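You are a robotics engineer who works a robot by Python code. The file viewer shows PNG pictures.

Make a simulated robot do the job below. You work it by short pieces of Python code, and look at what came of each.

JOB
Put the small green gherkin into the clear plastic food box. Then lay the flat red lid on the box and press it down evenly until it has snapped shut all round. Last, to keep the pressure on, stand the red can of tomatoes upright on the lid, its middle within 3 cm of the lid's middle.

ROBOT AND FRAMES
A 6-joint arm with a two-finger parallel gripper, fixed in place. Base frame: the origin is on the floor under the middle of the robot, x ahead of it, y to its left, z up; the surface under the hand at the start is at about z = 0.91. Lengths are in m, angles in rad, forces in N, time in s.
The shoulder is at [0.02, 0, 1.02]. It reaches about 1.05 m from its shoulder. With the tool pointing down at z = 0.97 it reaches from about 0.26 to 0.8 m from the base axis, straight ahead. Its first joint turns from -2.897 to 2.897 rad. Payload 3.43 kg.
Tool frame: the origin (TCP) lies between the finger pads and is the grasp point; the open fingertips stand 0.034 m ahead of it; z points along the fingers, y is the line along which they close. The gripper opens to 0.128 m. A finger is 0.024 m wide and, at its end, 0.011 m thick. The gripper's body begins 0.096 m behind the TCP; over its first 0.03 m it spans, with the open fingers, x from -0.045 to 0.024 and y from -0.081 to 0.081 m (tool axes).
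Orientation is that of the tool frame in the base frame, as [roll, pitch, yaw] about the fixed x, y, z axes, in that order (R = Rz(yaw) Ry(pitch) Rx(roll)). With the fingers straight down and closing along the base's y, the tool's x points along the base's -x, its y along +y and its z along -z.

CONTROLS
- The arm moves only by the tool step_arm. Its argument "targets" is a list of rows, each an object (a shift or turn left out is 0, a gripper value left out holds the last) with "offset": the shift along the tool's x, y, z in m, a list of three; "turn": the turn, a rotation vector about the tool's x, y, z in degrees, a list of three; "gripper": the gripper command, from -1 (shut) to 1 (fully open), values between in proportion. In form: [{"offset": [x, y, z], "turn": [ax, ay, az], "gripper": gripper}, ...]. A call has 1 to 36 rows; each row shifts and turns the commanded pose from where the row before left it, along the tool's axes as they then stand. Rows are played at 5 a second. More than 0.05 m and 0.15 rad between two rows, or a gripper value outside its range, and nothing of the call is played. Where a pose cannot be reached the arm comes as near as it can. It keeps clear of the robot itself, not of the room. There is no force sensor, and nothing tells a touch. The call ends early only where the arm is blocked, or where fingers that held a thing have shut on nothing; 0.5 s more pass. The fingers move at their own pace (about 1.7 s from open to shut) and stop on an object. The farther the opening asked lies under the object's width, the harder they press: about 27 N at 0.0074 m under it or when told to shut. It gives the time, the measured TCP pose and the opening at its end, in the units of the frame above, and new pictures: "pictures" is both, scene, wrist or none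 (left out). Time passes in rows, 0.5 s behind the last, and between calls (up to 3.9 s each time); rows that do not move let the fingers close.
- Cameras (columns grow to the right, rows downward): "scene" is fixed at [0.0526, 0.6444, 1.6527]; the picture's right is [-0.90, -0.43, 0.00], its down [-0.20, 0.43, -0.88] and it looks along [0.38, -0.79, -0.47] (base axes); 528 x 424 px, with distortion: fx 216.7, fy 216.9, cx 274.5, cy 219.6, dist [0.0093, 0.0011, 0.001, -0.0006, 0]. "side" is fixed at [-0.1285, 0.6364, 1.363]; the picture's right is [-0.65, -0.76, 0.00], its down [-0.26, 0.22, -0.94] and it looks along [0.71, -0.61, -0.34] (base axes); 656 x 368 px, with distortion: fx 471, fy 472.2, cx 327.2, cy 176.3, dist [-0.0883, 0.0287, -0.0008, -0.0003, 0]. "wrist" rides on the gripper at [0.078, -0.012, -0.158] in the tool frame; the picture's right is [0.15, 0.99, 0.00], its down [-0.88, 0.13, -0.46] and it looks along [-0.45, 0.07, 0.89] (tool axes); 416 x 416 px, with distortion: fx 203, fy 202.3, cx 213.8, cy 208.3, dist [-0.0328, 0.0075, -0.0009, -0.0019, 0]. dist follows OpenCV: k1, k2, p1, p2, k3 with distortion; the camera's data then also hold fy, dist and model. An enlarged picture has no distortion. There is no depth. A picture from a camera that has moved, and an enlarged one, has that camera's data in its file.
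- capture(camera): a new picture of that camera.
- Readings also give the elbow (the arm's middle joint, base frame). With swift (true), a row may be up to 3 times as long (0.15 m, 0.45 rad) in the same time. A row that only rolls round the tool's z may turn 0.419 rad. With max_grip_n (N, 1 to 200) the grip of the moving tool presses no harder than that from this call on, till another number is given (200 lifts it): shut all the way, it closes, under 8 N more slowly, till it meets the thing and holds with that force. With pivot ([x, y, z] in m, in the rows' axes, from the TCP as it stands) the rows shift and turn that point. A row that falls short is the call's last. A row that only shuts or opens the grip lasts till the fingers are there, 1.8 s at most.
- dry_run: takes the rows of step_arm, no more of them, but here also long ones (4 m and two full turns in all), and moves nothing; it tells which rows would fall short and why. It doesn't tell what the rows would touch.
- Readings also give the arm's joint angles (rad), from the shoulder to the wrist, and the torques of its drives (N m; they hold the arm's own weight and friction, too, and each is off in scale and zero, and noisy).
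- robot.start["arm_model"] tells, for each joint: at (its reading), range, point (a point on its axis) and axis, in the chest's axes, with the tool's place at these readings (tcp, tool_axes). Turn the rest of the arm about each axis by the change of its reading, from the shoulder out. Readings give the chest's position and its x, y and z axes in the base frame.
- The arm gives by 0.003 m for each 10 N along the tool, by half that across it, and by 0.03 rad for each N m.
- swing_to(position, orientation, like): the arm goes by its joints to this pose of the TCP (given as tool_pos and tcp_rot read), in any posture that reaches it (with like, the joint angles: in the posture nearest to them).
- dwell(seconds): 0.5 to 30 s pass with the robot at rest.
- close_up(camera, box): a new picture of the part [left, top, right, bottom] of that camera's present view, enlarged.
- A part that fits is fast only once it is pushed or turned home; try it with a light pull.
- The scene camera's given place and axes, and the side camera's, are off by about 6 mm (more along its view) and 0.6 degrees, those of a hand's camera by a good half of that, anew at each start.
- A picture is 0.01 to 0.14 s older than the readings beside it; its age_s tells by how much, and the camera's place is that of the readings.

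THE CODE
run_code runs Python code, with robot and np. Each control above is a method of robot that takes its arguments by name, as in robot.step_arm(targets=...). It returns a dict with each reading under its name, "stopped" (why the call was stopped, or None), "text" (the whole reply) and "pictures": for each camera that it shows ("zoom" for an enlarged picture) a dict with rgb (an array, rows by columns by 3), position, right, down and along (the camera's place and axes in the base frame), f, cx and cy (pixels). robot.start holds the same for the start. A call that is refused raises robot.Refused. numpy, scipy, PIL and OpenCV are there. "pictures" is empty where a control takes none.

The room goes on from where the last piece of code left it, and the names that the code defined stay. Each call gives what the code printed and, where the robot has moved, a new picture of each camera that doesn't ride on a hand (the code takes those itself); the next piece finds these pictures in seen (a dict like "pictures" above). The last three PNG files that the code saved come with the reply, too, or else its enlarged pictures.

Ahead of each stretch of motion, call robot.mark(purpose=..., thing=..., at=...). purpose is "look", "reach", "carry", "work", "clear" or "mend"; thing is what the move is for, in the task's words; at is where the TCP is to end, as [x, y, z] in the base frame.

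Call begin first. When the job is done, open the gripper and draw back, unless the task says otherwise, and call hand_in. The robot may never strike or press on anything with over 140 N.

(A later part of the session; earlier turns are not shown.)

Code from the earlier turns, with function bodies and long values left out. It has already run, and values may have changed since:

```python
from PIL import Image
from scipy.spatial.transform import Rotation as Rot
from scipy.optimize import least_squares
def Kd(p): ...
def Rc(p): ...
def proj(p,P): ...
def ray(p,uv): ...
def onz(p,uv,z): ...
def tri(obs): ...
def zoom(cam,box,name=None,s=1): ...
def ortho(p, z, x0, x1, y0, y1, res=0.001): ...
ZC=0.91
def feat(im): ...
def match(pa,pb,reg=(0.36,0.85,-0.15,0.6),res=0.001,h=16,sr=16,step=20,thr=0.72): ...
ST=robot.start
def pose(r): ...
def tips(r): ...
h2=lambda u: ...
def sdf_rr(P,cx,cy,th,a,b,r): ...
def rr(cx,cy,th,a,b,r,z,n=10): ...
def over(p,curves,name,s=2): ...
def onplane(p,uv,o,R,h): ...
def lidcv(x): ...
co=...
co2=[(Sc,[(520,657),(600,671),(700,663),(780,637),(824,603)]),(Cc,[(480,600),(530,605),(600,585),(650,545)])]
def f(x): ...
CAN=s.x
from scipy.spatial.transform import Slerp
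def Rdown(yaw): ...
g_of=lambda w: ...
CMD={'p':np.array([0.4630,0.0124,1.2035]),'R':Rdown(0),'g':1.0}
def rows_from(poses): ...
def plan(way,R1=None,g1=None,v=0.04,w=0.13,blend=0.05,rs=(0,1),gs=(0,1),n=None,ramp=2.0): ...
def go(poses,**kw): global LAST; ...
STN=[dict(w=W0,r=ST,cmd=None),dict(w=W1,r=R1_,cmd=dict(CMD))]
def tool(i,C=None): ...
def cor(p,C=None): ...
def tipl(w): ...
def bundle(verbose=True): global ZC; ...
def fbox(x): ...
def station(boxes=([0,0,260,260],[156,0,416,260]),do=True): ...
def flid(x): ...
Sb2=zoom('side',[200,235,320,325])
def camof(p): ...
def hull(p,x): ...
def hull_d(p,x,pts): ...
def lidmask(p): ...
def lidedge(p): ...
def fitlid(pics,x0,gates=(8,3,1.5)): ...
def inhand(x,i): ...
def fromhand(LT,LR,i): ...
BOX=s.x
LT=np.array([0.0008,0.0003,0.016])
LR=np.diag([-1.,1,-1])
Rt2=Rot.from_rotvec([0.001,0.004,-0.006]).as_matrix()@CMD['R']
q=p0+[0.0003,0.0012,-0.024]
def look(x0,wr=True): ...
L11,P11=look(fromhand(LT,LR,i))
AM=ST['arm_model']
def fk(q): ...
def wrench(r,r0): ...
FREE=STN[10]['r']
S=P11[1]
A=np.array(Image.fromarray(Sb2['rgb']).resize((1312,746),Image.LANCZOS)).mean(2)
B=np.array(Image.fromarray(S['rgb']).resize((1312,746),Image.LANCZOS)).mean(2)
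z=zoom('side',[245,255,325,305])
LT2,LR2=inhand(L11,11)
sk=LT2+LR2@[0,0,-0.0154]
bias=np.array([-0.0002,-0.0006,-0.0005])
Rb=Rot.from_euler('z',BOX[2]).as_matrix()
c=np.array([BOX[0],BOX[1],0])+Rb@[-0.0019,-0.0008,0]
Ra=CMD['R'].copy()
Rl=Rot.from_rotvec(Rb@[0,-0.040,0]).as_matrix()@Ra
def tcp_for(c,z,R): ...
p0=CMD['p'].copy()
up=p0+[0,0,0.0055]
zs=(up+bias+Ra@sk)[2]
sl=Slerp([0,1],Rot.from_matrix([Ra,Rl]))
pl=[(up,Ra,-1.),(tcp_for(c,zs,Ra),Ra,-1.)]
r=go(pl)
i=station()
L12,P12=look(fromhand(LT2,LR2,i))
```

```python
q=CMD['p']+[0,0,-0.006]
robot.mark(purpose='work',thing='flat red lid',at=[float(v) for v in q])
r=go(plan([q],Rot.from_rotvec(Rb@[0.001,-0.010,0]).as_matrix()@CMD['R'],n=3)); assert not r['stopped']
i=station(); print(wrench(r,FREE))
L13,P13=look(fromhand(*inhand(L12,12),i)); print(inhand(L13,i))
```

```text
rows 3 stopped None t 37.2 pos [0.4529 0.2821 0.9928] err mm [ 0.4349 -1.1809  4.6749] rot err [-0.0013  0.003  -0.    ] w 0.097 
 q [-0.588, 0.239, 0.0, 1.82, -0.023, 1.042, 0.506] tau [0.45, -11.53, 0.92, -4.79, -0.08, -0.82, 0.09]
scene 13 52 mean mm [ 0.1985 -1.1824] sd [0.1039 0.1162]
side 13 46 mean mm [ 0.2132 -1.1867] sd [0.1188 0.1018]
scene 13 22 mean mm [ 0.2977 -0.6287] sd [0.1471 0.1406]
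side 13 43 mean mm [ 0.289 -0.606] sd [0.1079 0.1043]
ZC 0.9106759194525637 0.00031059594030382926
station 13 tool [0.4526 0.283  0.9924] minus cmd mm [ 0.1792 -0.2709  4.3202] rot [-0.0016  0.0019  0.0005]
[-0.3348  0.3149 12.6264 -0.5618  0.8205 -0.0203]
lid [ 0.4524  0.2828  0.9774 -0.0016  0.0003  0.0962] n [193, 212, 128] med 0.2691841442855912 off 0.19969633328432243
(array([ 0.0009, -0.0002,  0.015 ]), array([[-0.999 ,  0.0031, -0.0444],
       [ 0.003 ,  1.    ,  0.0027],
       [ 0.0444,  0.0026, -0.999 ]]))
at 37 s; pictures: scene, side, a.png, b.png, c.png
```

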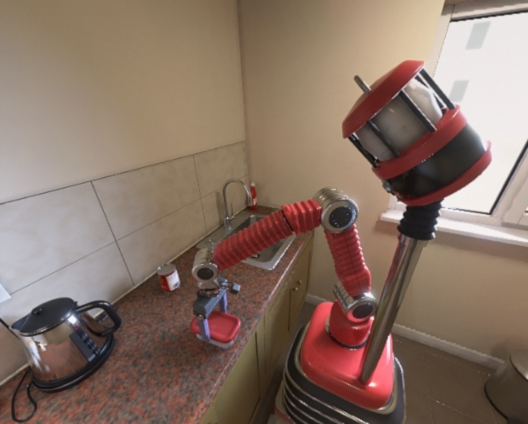

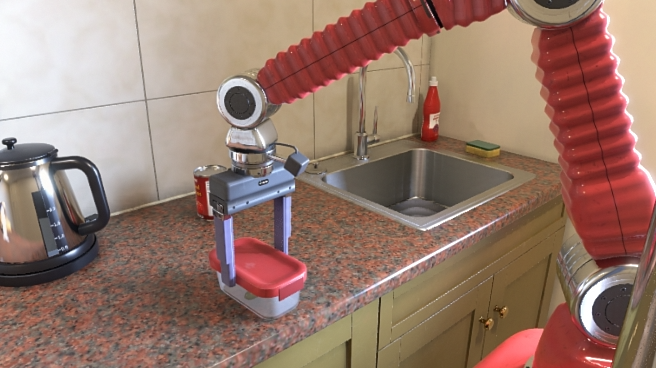

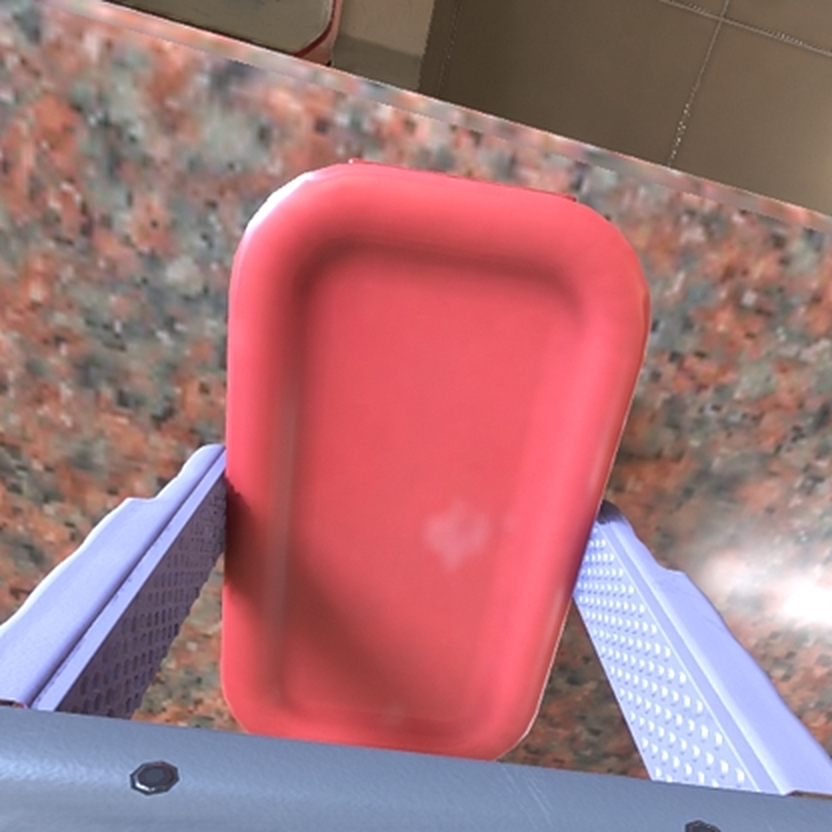

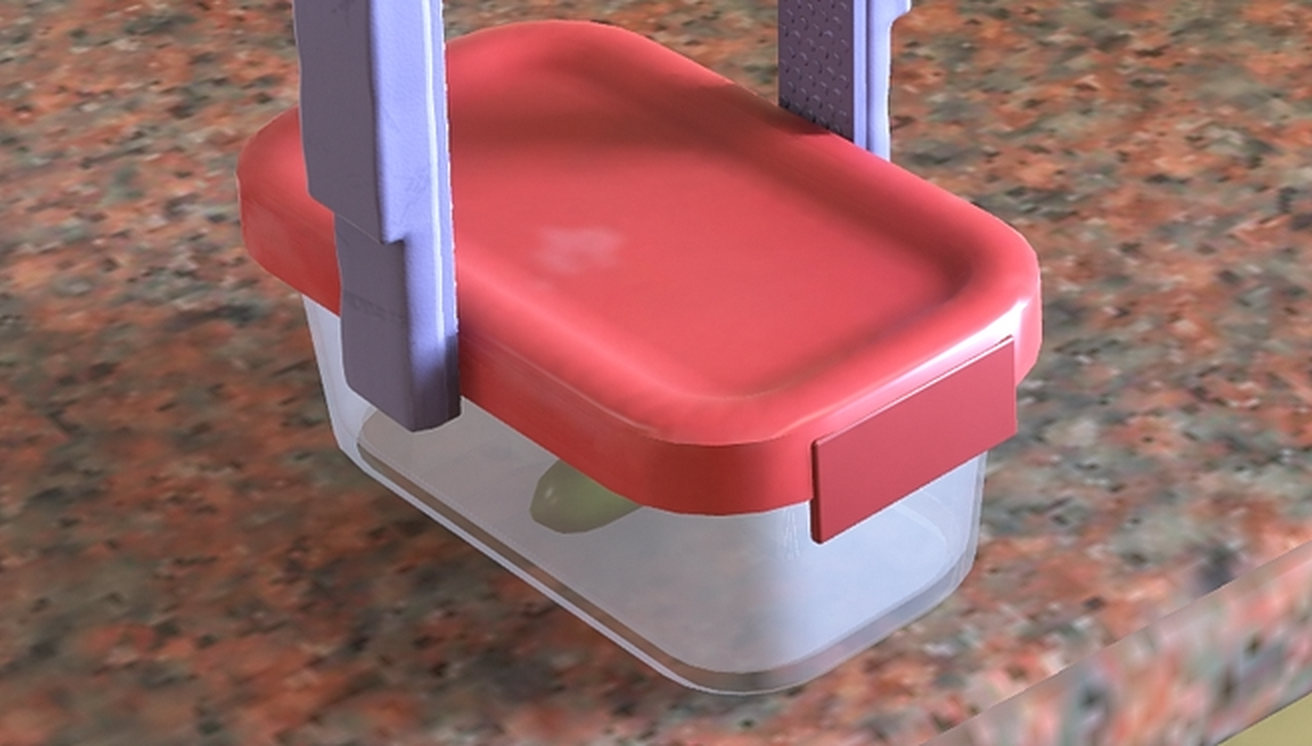

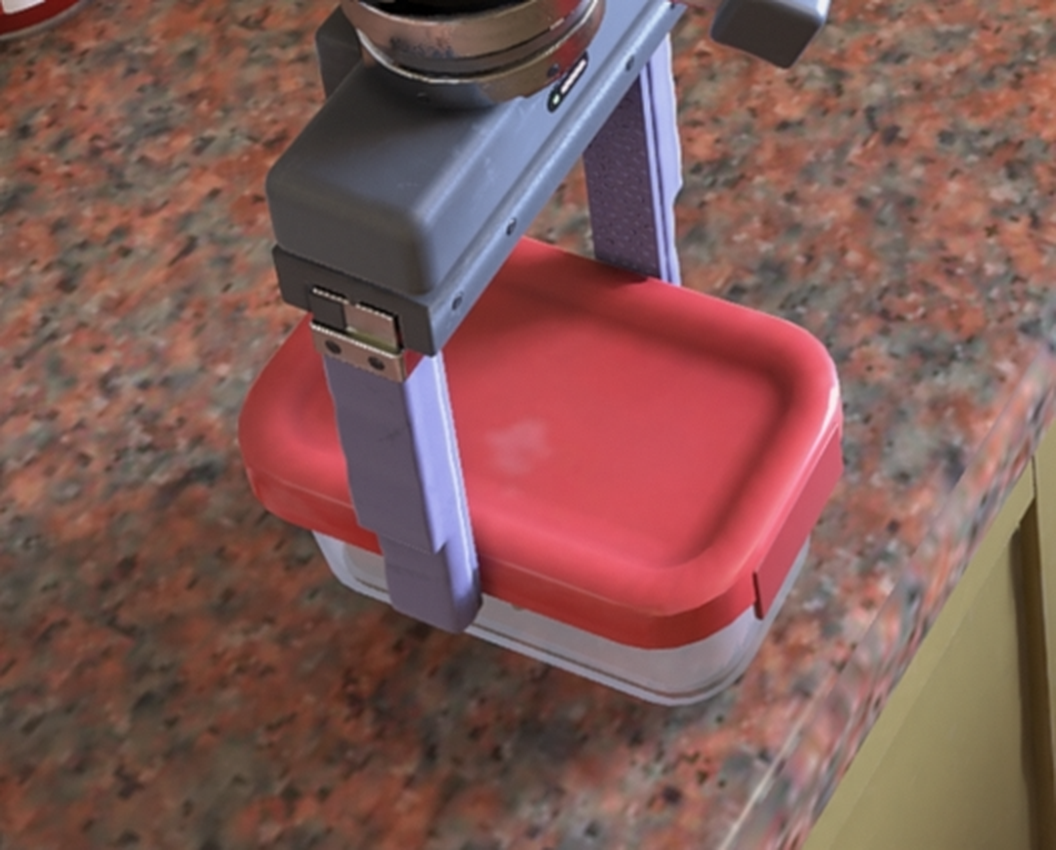

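```python
q=CMD['p']+[0,0,-0.007]
robot.mark(purpose='work',thing='flat red lid',at=[float(v) for v in q])
r=go(plan([q],Rot.from_rotvec(Rb@[0,0.005,0]).as_matrix()@CMD['R'],n=4)); assert not r['stopped']
i=station(); print(wrench(r,FREE))
L14,P14=look(fromhand(*inhand(L13,13),i)); print(inhand(L14,i))
```

```text
rows 4 stopped None t 38.1 pos [0.4525 0.2825 0.9909] err mm [ 0.0349 -0.7809  9.7749] rot err [-0.0008 -0.002  -0.    ] w 0.097 
 q [-0.588, 0.241, 0.0, 1.822, -0.023, 1.038, 0.504] tau [0.31, -4.03, 1.09, -0.81, 0.17, -1.42, 0.09]
scene 14 48 mean mm [-0.7402  0.0299] sd [0.332  0.1512]
side 14 43 mean mm [-0.7019  0.0307] sd [0.3874 0.1518]
scene 14 22 mean mm [-0.1895 -0.6081] sd [0.1982 0.195 ]
side 14 43 mean mm [-0.1978 -0.6824] sd [0.146  0.1866]
ZC 0.9107114131841539 0.00030428621515225833
station 14 tool [0.4525 0.2829 0.9914] minus cmd mm [ 0.0465 -0.4059 10.3039] rot [-0.0008 -0.0034  0.0006]
[-3.7943 -2.2642 26.7041 -0.5148  0.4444 -0.0207]
lid [ 0.4522  0.2827  0.9764 -0.0001  0.0009  0.095 ] n [188, 212, 129] med 0.26372319815649753 off 0.20868611499242257
(array([ 0.0009, -0.0002,  0.015 ]), array([[-0.999 ,  0.0019, -0.0453],
       [ 0.0018,  1.    ,  0.0016],
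       [ 0.0453,  0.0015, -0.999 ]]))
at 38 s; pictures: scene, side, a.png, b.png, c.png
```

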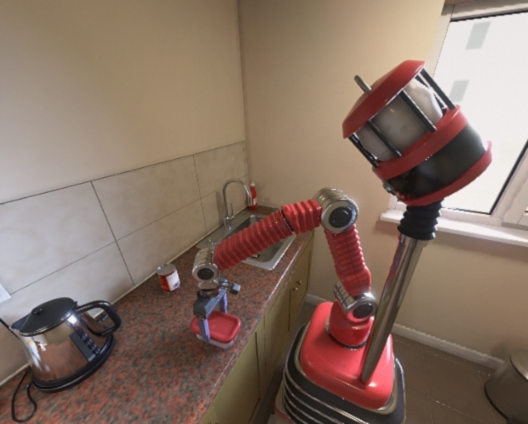

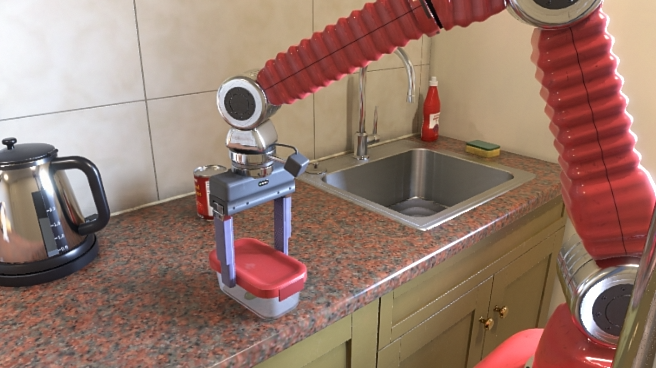

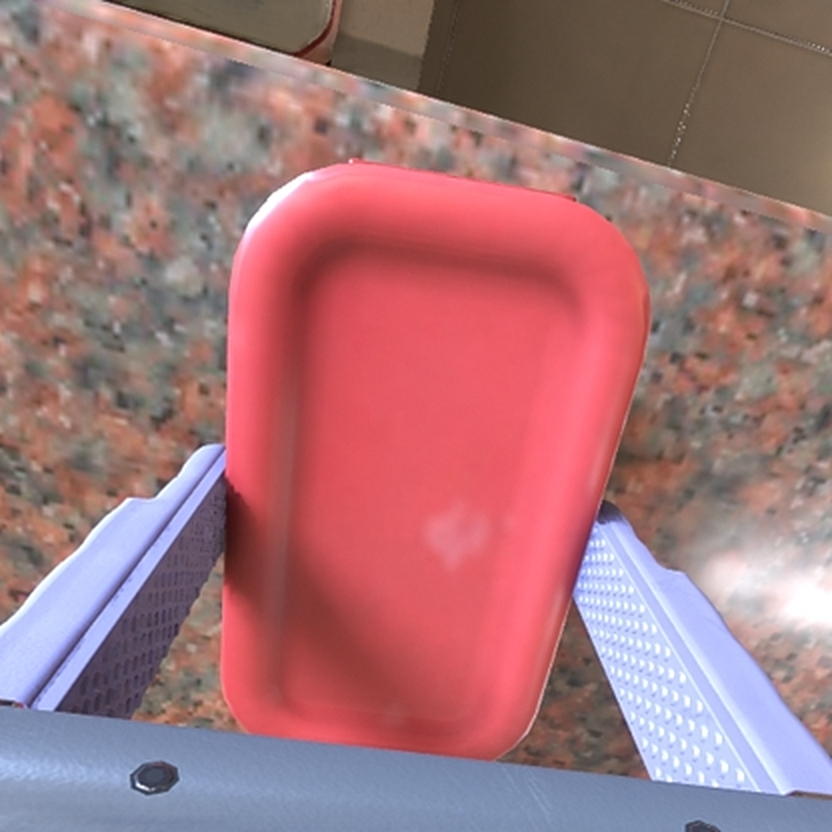

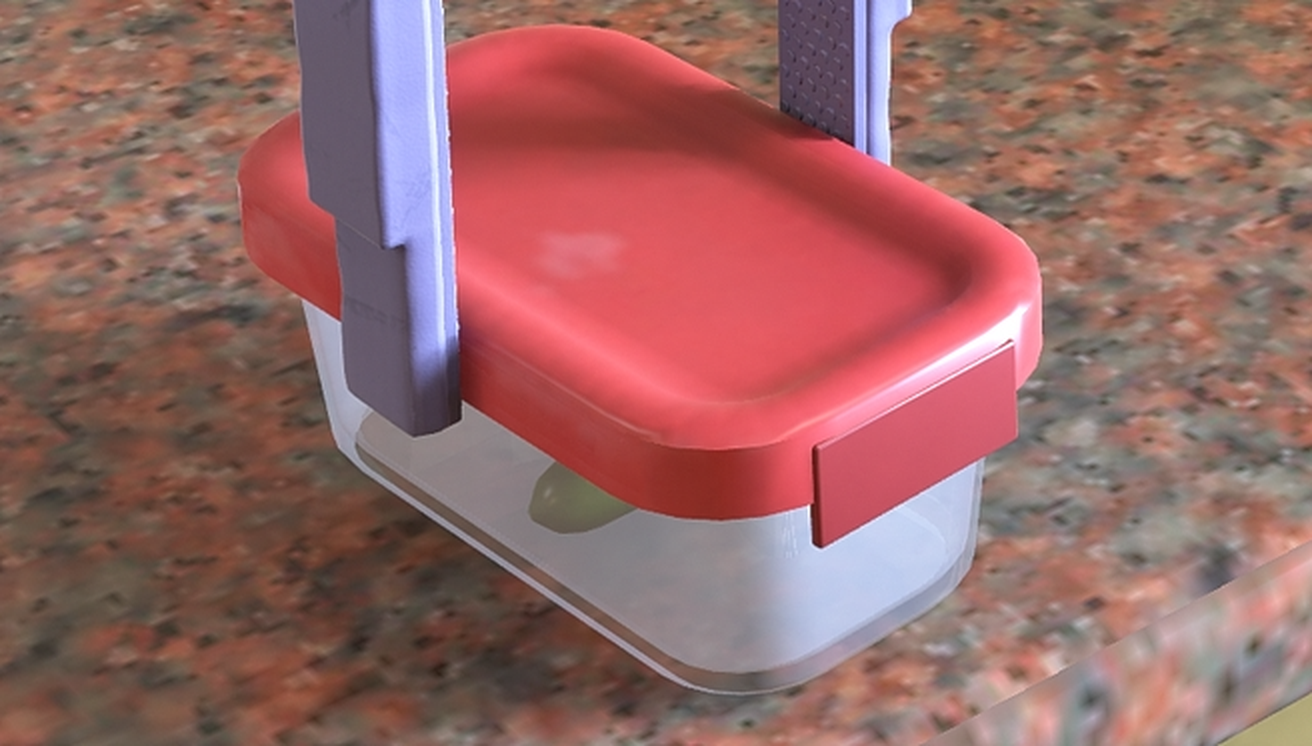

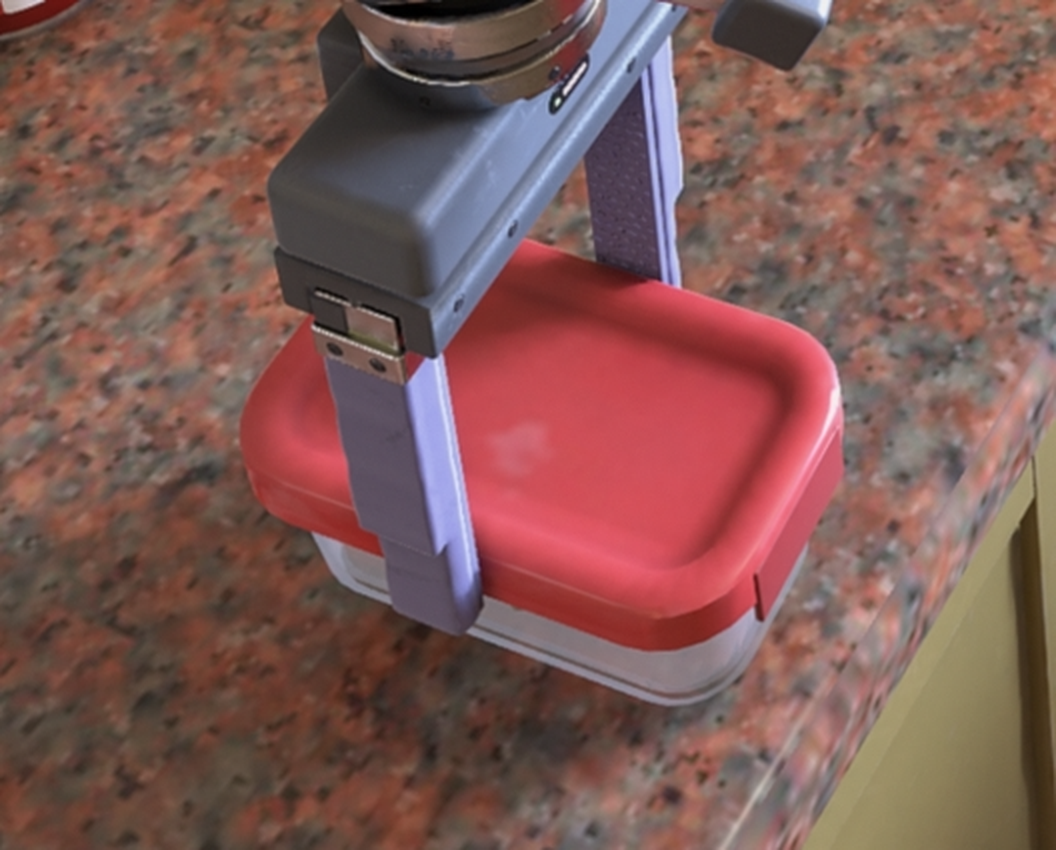

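```python
q=CMD['p']+[0,0,-0.006]
robot.mark(purpose='work',thing='flat red lid',at=[float(v) for v in q])
r=go(plan([q],n=3)); assert not r['stopped']
i=station(); print(wrench(r,FREE))
L15,P15=look(fromhand(*inhand(L14,14),i)); print(inhand(L15,i))
```

```text
rows 3 stopped None t 39.0 pos [0.4533 0.2823 0.9882] err mm [ 0.8349 -0.9809 13.0749] rot err [-0.0022 -0.0101  0.0009] w 0.097 
 q [-0.59, 0.243, 0.0, 1.827, -0.03, 1.028, 0.511] tau [1.14, -1.64, 1.08, 2.07, 0.35, -1.07, 0.02]
scene 15 48 mean mm [-0.3254 -0.0831] sd [0.307  0.1901]
side 15 42 mean mm [-0.2918 -0.1028] sd [0.3667 0.1941]
scene 15 20 mean mm [ 0.1204 -0.7377] sd [0.0524 0.1765]
side 15 41 mean mm [ 0.0818 -0.7714] sd [0.0821 0.1362]
ZC 0.9107508860487635 0.0002986573138948328
station 15 tool [0.4531 0.283  0.9886] minus cmd mm [ 0.6479 -0.2909 13.5161] rot [-0.0033 -0.0105  0.0008]
[-2.0385  1.0666 32.201  -1.3455  0.5561 -0.137 ]
lid [ 0.4527  0.2826  0.9764 -0.0005  0.0022  0.0946] n [192, 210, 126] med 0.2613195983587495 off 0.2090241884616681
(array([ 0.0011, -0.0003,  0.0122]), array([[-0.9986,  0.001 , -0.0535],
       [ 0.0011,  1.    , -0.0012],
       [ 0.0535, -0.0013, -0.9986]]))
at 39 s; pictures: scene, side, a.png, b.png, c.png
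```

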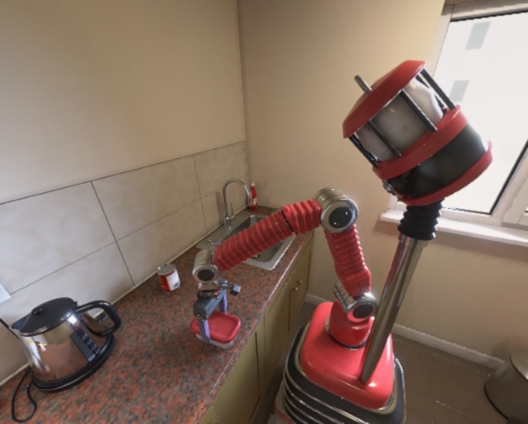

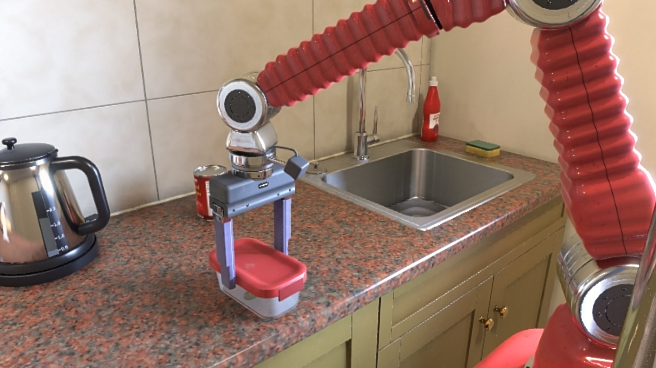

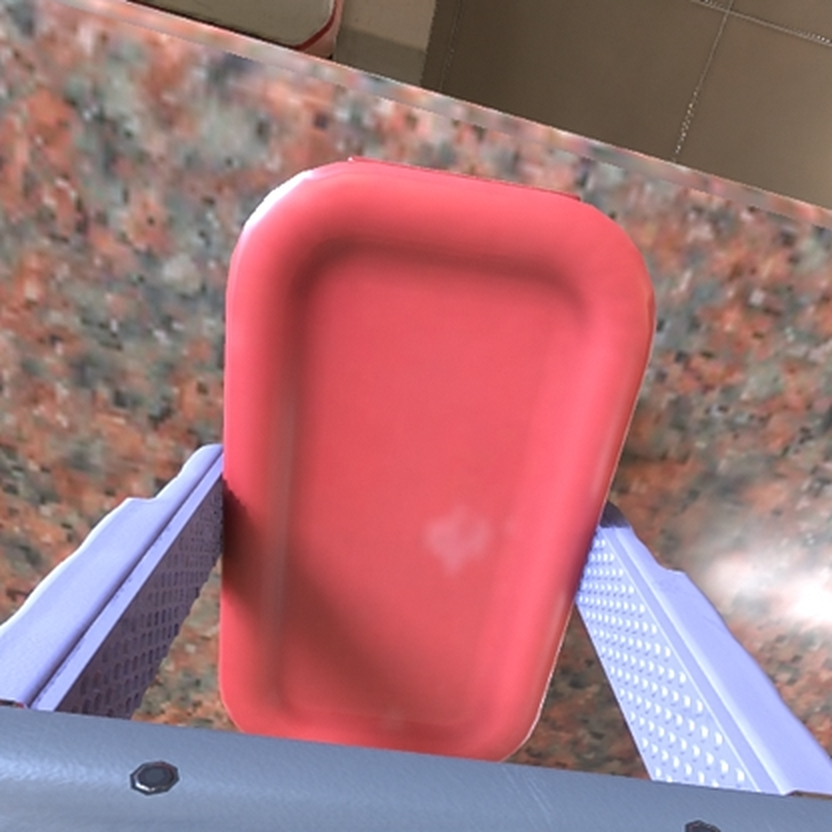

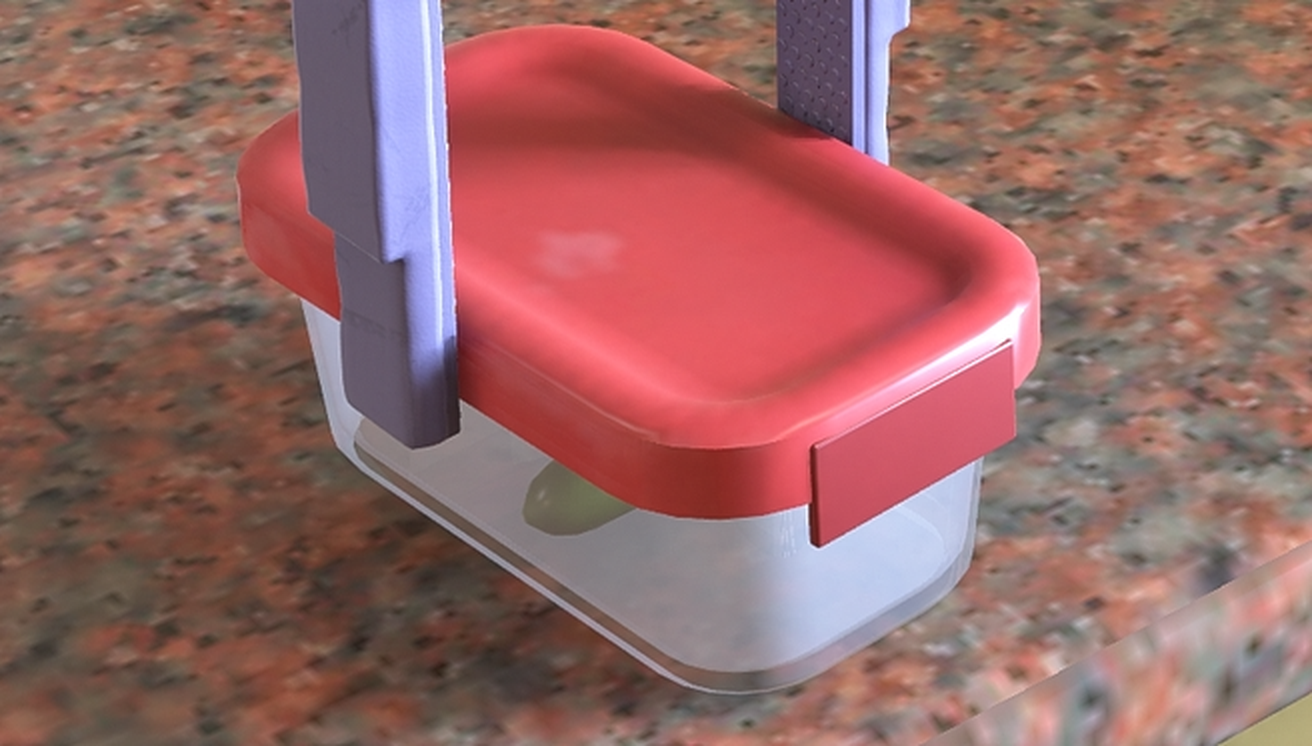

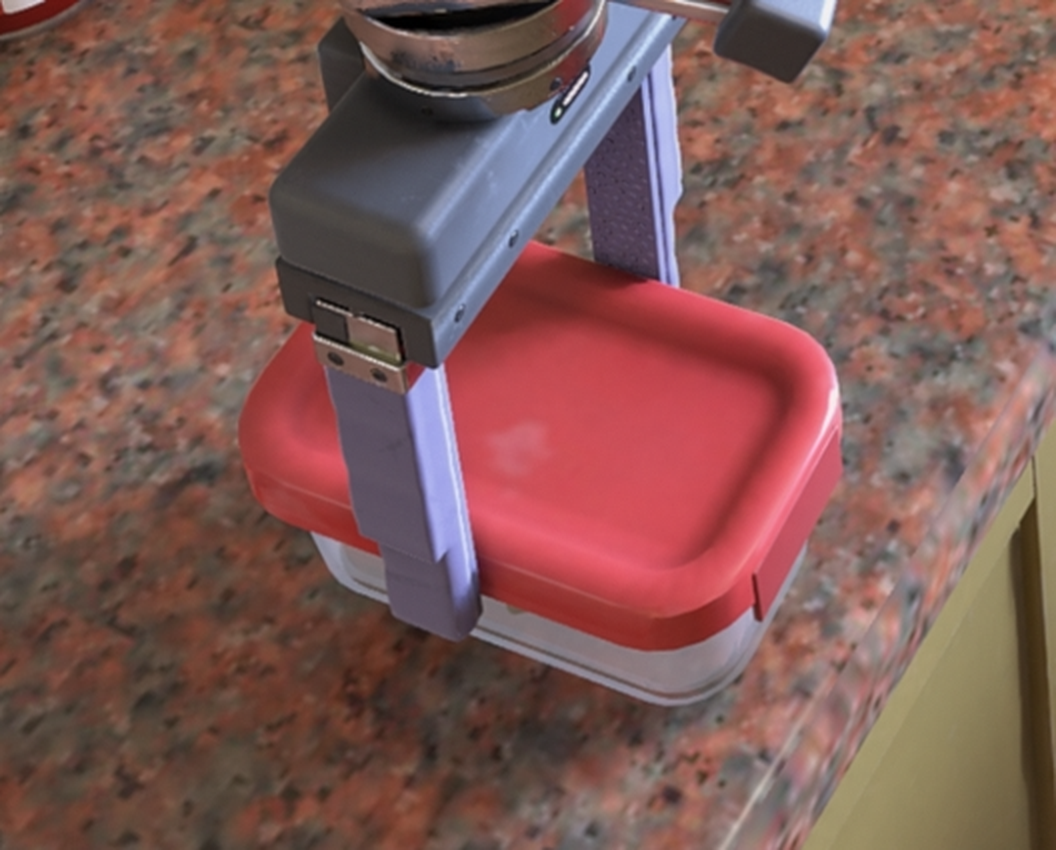

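```python
t15,R15=tool(15)
zfree=t15[2]+0.0005
q=np.array([CMD['p'][0],CMD['p'][1],zfree+0.007])
robot.mark(purpose='work',thing='flat red lid',at=[float(v) for v in q])
r=go(plan([q],Rot.from_rotvec(Rb@[0,-0.005,0]).as_matrix()@CMD['R'],n=5)); assert not r['stopped']
i=station(); print(wrench(r,FREE))
L16,P16=look(fromhand(*inhand(L15,15),i)); print(inhand(L16,i))
```

```text
rows 5 stopped None t 40.3 pos [0.4535 0.2823 0.9931] err mm [ 1.0349 -0.9809 -3.0412] rot err [-0.0043  0.0017  0.0018] w 0.097 
 q [-0.588, 0.237, 0.0, 1.819, -0.024, 1.047, 0.506] tau [0.62, -17.64, 0.96, -8.6, 0.0, -0.05, 0.03]
scene 16 53 mean mm [0.1125 0.6811] sd [0.354  0.2885]
side 16 47 mean mm [0.1523 0.6699] sd [0.4029 0.324 ]
scene 16 20 mean mm [ 0.0108 -1.1388] sd [0.2646 0.2079]
side 16 41 mean mm [-0.0628 -1.3256] sd [0.2484 0.2713]
ZC 0.9107387524690485 0.00029386116482647823
station 16 tool [0.453  0.2826 0.9944] minus cmd mm [ 0.5016 -0.7262 -1.7478] rot [-0.0033  0.0015  0.    ]
[ 0.7107  1.531  -0.2698 -0.5152  0.229  -0.0817]
lid [0.4524 0.2823 0.9821 0.0006 0.0117 0.0935] n [191, 212, 129] med 0.258856111398092 off 0.20176936675752993
(array([ 0.0011, -0.0002,  0.0123]), array([[-0.9984,  0.0007, -0.0559],
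       [ 0.0008,  1.    , -0.0011],
       [ 0.0559, -0.0011, -0.9984]]))
at 40 s; pictures: scene, side, a.png, b.png, c.png
```

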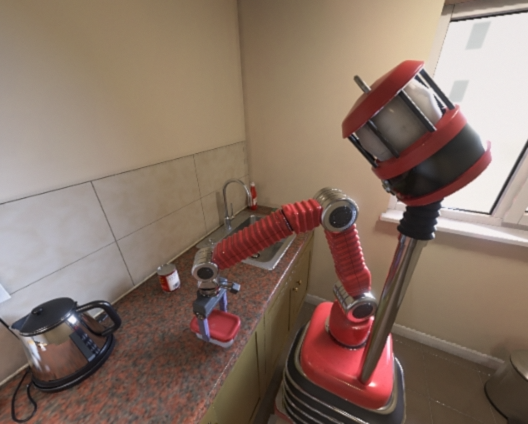

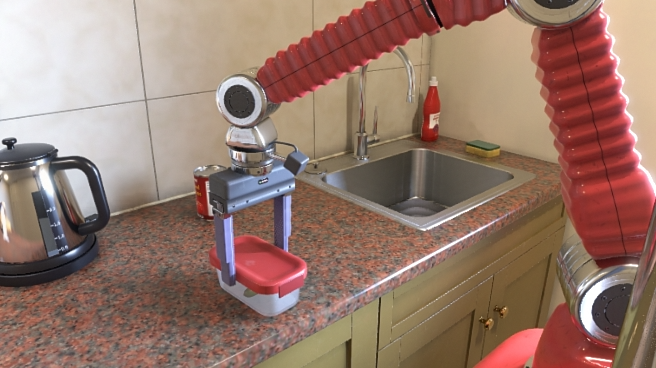

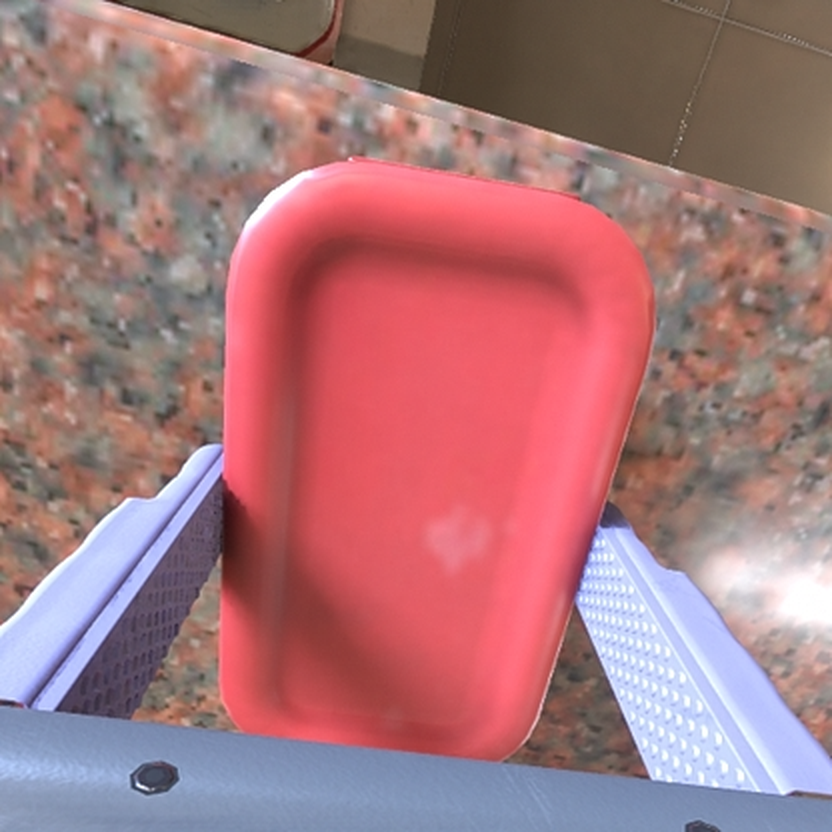

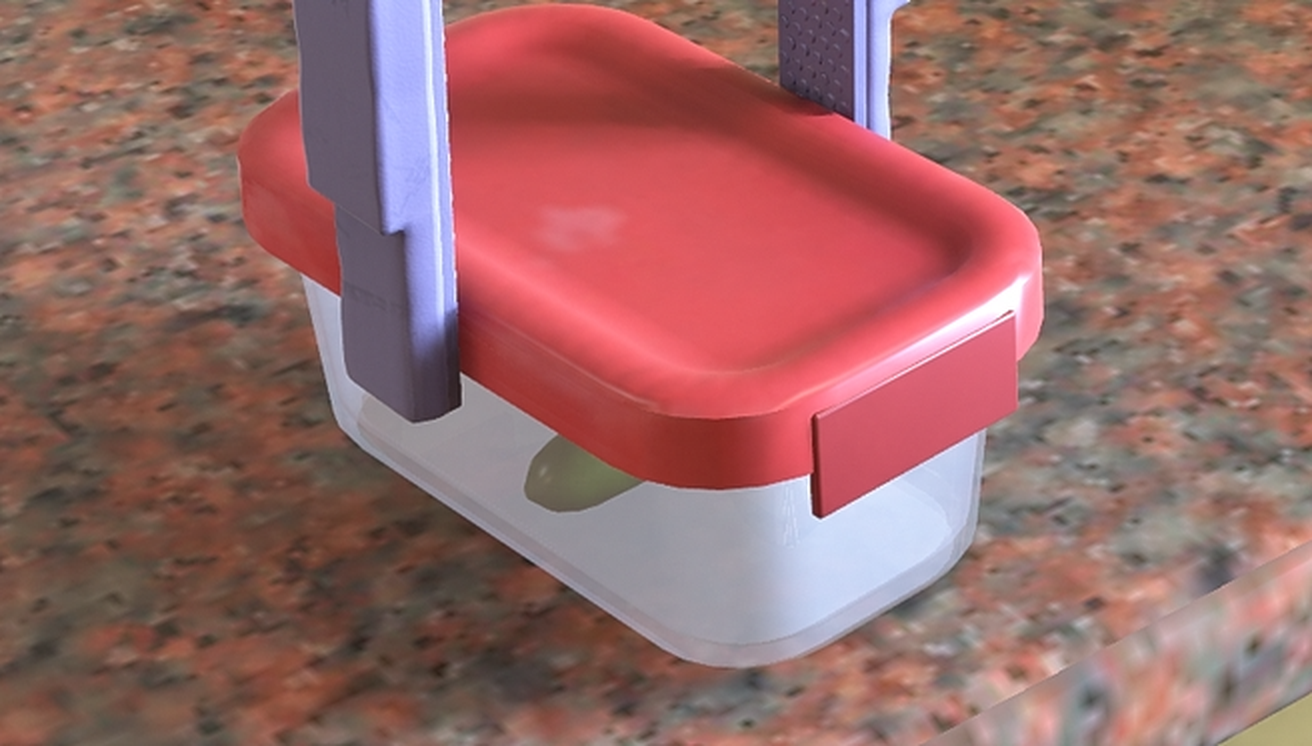

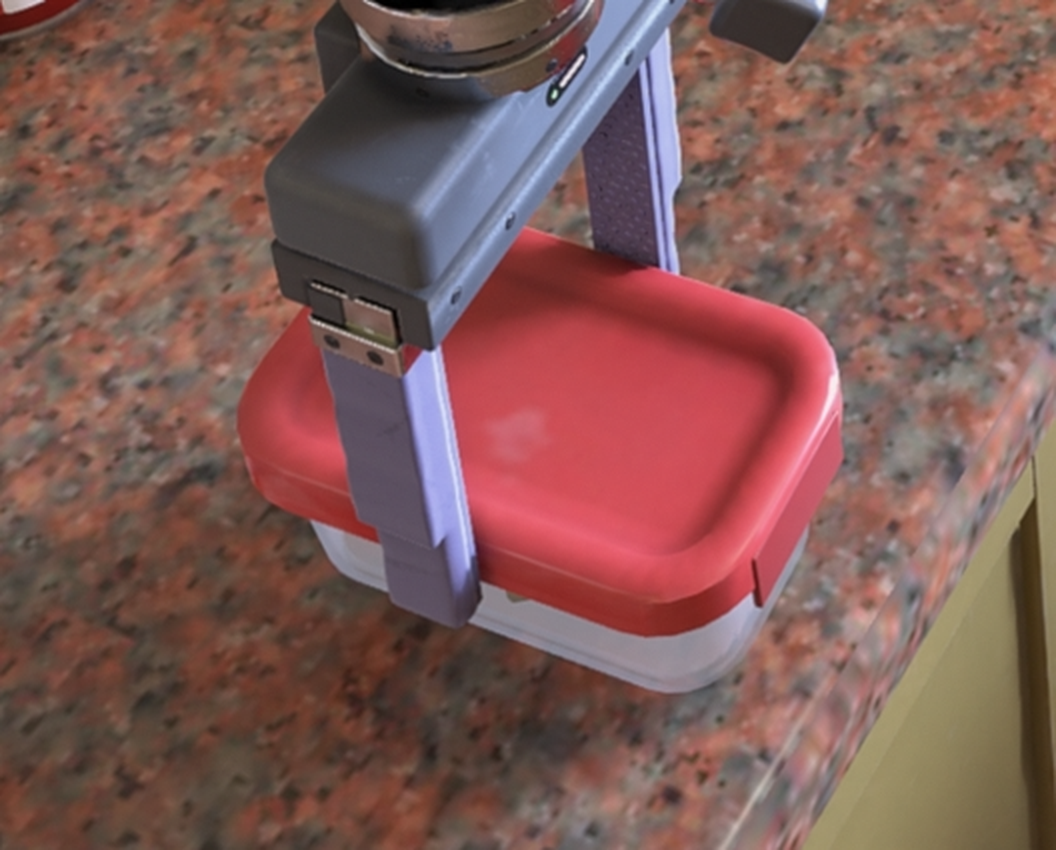

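```python
def fcan(x):
    return np.concatenate([np.linalg.norm(onz(cor(p),h2(u),x[3])[:,:2]-x[:2],axis=1)-x[2] for p,u in co]+[np.linalg.norm(onz(cor(p),h2(u),ZC+.0005)[:,:2]-x[:2],axis=1)-x[2] for p,u in co2])*1e3
CAN=least_squares(fcan,CAN,x_scale=.01).x;print(CAN)
cy=np.arctan2(CAN[1],CAN[0]-0.02)
def Rcan(lean,yaw): return Rot.from_euler('z',yaw).as_matrix()@Rot.from_euler('y',-np.radians(lean)).as_matrix()@np.diag([-1.,1,-1])
for lean in (0,8,15,22):
    R=Rcan(lean,cy); g=np.array([CAN[0],CAN[1],0.99])
    ps=[(CMD['p']+[0,0,0.08],CMD['R'],1.),(g-R[:,2]*0.10,R,1.),(g,R,1.),(g+[0,0,0.04],R,1.),(np.array([.4525,.2826,1.09]),Rcan(lean,cy),1.)]
    print(lean,R[:,2],robot.dry_run(targets=rows_from(ps))['text'])
```

```text
[0.7924 0.1811 0.037  1.0202]
0 [ 0.  0. -1.] would fall short: row 2, 3, 4 (row 2: the arm is stretched; short by 0.06 m and 0.017 rad; another posture of the arm reaches the last pose)
8 [ 0.1355  0.0318 -0.9903] would fall short: row 2 (row 2: the arm is stretched; short by 0.004 m and 0.0 rad; another posture of the arm reaches the last pose)
15 [ 0.252   0.0591 -0.9659] every row is in reach
22 [ 0.3647  0.0855 -0.9272] every row is in reach
at 40 s; pictures: scene, side
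```

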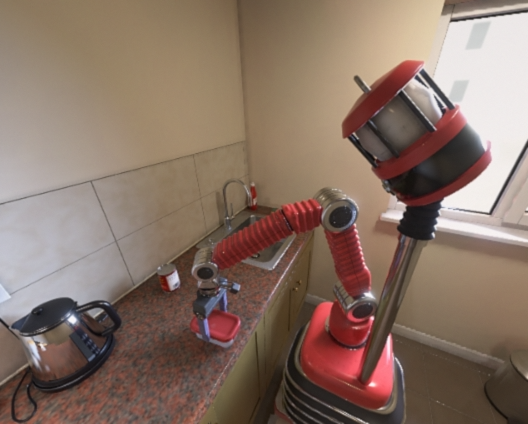

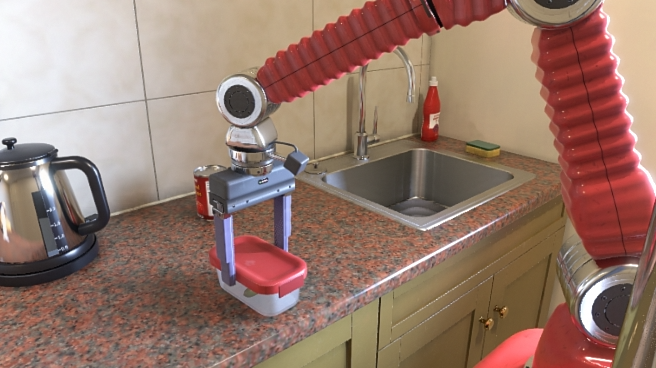

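```python
q=CMD['p']+[0,0,-0.007]
robot.mark(purpose='carry',thing='clear plastic food box',at=[float(v) for v in q])
r=go(plan([q],Rot.from_rotvec(Rb@[0,-0.007,0]).as_matrix()@CMD['R'],n=3)); assert not r['stopped']
robot.mark(purpose='clear',thing='flat red lid',at=[float(v) for v in q])
r=go([(CMD['p'],CMD['R'],1.0)]); assert r['gripper_width']>0.12
CMD['p']=CMD['p']+[0.0003,-0.0006,-0.0008]
Rc_=Rcan(20,cy); g=np.array([CAN[0],CAN[1],0.982])
p0=CMD['p']
pl=plan([[p0[0],p0[1],1.075],g-Rc_[:,2]*0.105,g],Rc_,v=0.038,blend=[0.05,0.06],rs=(0.15,0.7),ramp=2.5)
d=robot.dry_run(targets=rows_from(pl))['text'];print(d); assert d.startswith('every')
robot.mark(purpose='reach',thing='red can of tomatoes',at=[float(v) for v in g])
r=go(pl)
a=zoom('wrist',[80,40,340,300],'a.png',2)
b=zoom('side',[150,150,330,325],'b.png',2)
c=zoom('scene',[125,235,225,315],'c.png',2)
```

```text
rows 3 stopped None t 41.2 pos [0.4525 0.2822 0.9874] err mm [ 0.0349 -1.0809 -1.7412] rot err [0.0029 0.0014 0.0012] w 0.097 
 q [-0.59, 0.237, 0.0, 1.833, -0.026, 1.023, 0.51] tau [1.44, -16.4, 0.83, -7.61, -0.06, -0.05, -0.02]
rows 1 stopped None t 42.2 pos [0.4529 0.2821 0.9873] err mm [ 0.4349 -1.1809 -1.8412] rot err [-0.0002  0.0021 -0.002 ] w 0.1282 
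 q [-0.588, 0.239, 0.0, 1.831, -0.026, 1.025, 0.508] tau [0.56, -17.04, 1.04, -7.94, 0.07, -0.08, 0.06]
every row is in reach
rows 15 stopped None t 45.6 pos [0.7932 0.1798 0.9817] err mm [ 0.7909 -1.3472 -0.3   ] rot err [-0.0035 -0.0038  0.0007] w 0.1282 
 q [-0.23, 0.775, 0.0, 1.037, -0.005, 0.979, 0.002] tau [0.16, -29.07, 1.02, -8.69, 0.0, -0.53, 0.08]
at 46 s; pictures: scene, side, a.png, b.png, c.png
```

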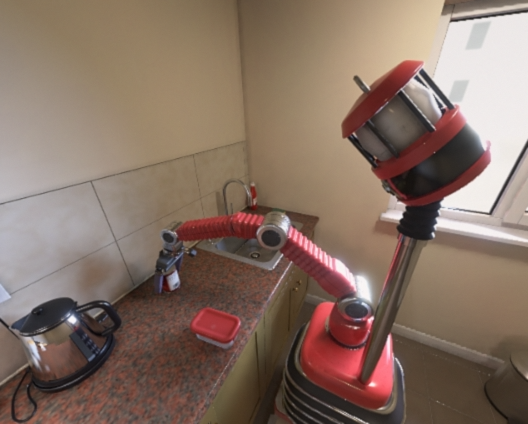

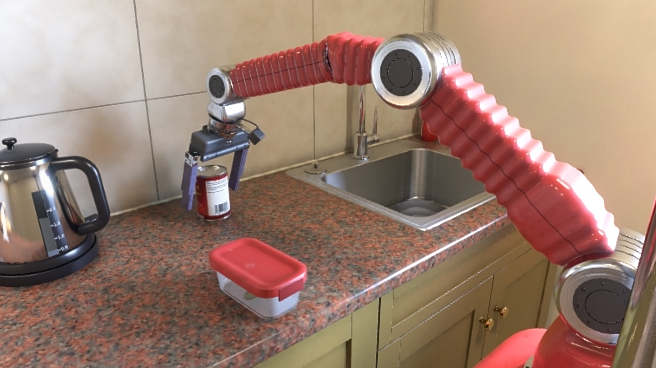

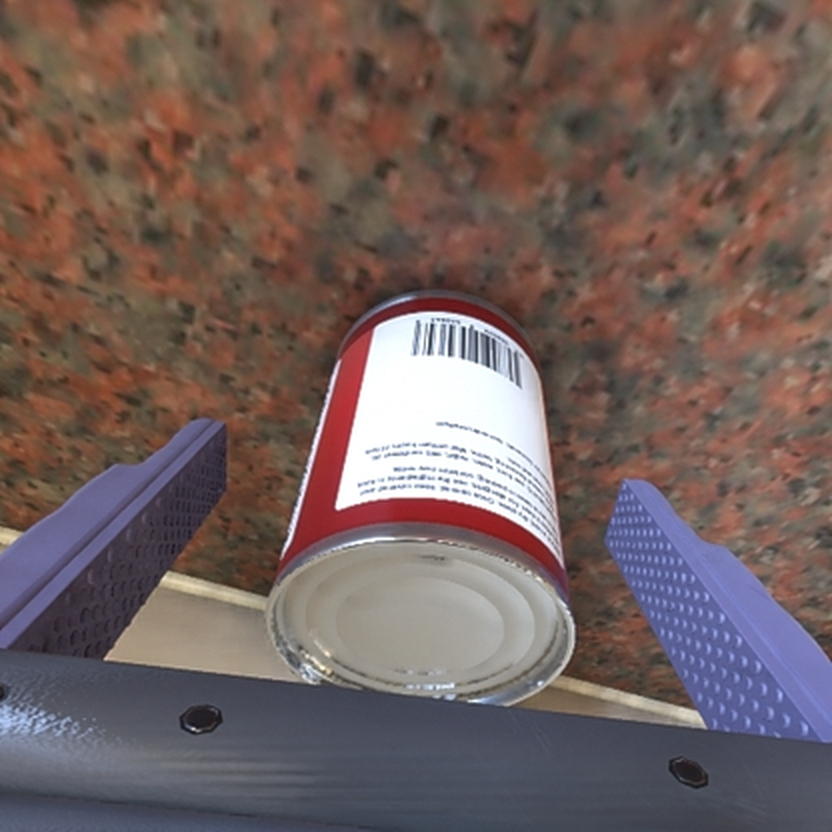

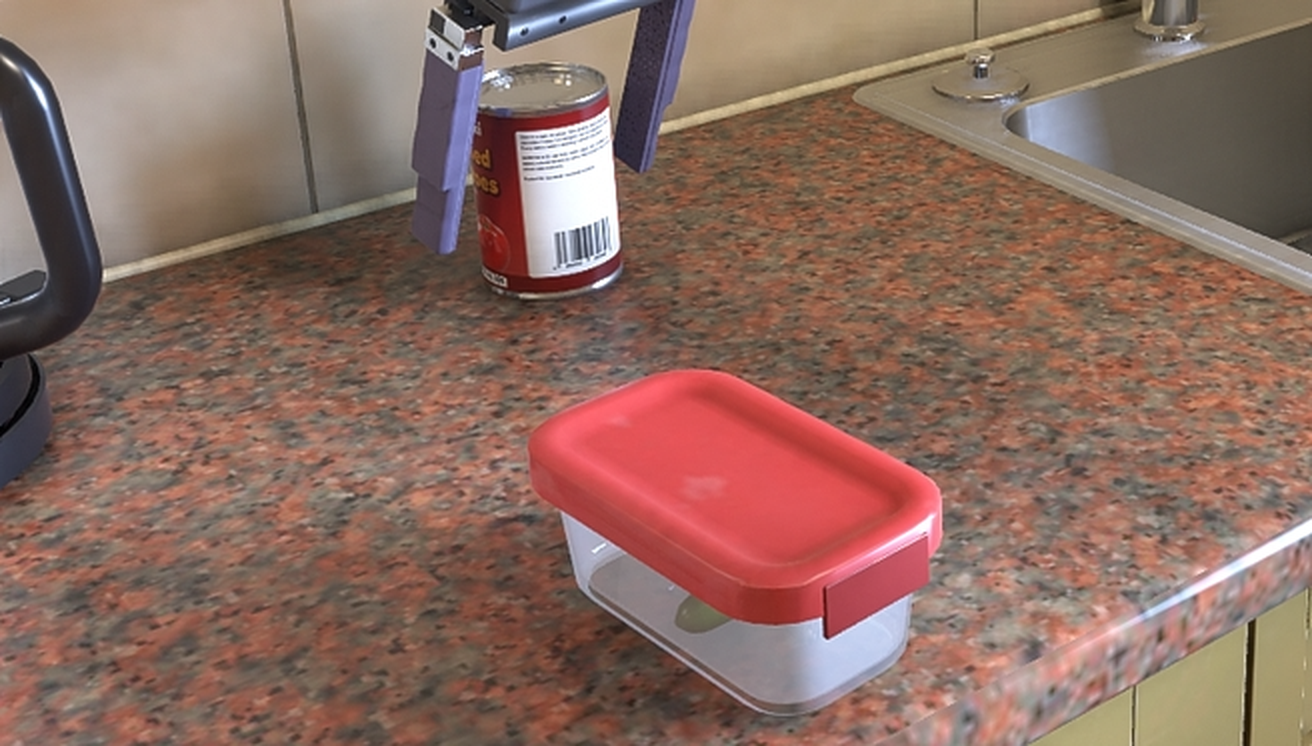

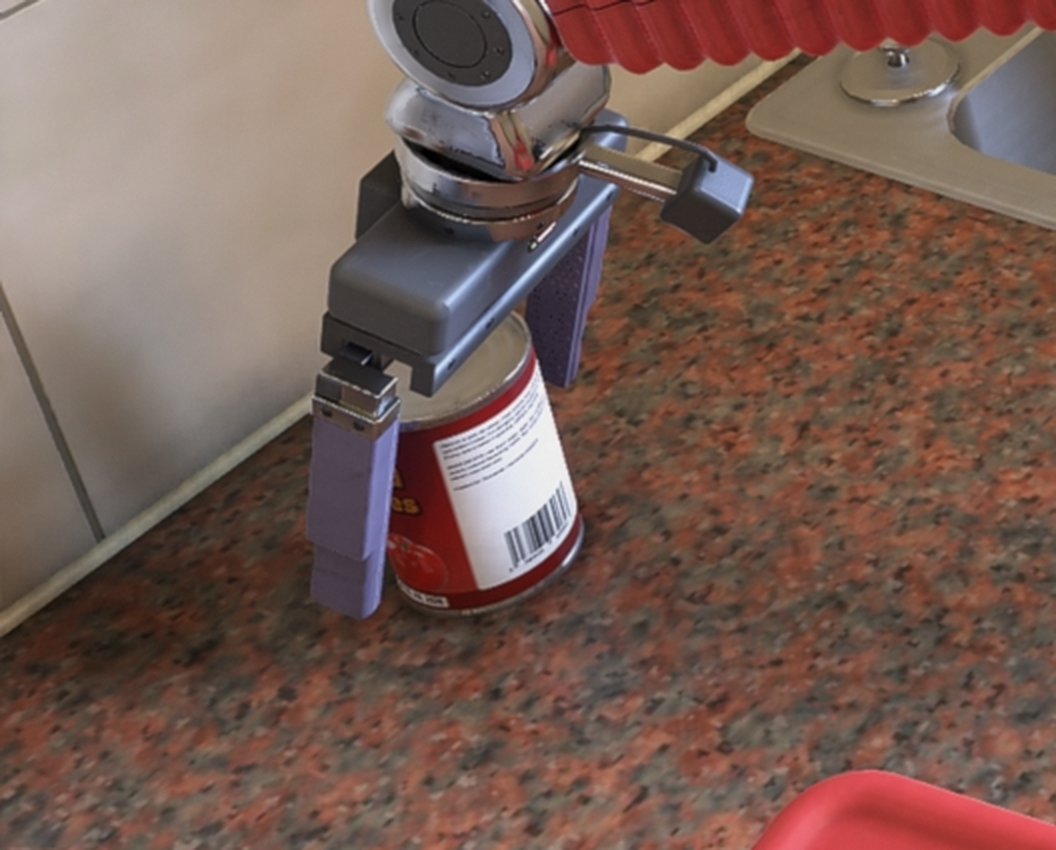

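```python
r=go([(CMD['p'],CMD['R'],-1.0)]); assert 0.066<r['gripper_width']<0.078
i=station(); IG=i
Wc0=zoom('wrist',[80,40,340,300])
S=zoom('side',[200,235,320,325]);C=zoom('scene',[170,290,258,360]); LF=fitlid([S,C],L15)
robot.mark(purpose='carry',thing='red can of tomatoes',at=[float(LF[0]),float(LF[1]),1.048])
r=go(plan([CMD['p']+[-0.003,0,0.03]],v=0.012)); assert not r['stopped']
Wc1=zoom('wrist',[80,40,340,300])
Image.fromarray(np.hstack([Wc0['rgb'],Wc1['rgb']])).resize((1664,832),Image.LANCZOS).save('a.png')
b=zoom('side',[150,140,280,230],'b.png',2)
```

```text
rows 1 stopped None t 47.2 pos [0.7934 0.1794 0.9814] err mm [ 0.9909 -1.7472 -0.6   ] rot err [ 0.0001 -0.003   0.    ] w 0.0749 
 q [-0.229, 0.775, 0.0, 1.037, 0.0, 0.979, -0.002] tau [0.8, -29.35, 1.11, -10.38, 0.01, -0.76, 0.04]
scene 17 66 mean mm [ 1.0847 -0.1496] sd [0.222  0.3328]
side 17 67 mean mm [ 1.0301 -0.2085] sd [0.1966 0.3194]
scene 17 115 mean mm [ 1.1257 -1.1856] sd [0.2276 0.424 ]
side 17 130 mean mm [ 1.1062 -1.2525] sd [0.2483 0.3591]
ZC 0.910678043901374 0.0002870432395379403
station 17 tool [0.7924 0.18   0.9825] minus cmd mm [ 0.0325 -1.1972  0.4711] rot [-0.0009 -0.0023 -0.0008]
lid [0.452  0.2833 0.9775 0.0036 0.0013 0.0908] n [250, 199] med 0.2063076372185788 off 0.07662540890105295
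rows 4 stopped None t 48.5 pos [0.7887 0.1793 1.0121] err mm [-0.7091 -1.8472  0.1   ] rot err [-0.0015 -0.0003  0.0007] w 0.0749 
 q [-0.23, 0.75, 0.0, 1.005, -0.002, 1.035, 0.0] tau [0.88, -31.68, 0.97, -11.01, 0.08, -0.98, -0.01]
at 49 s; pictures: scene, side, a.png, b.png
```

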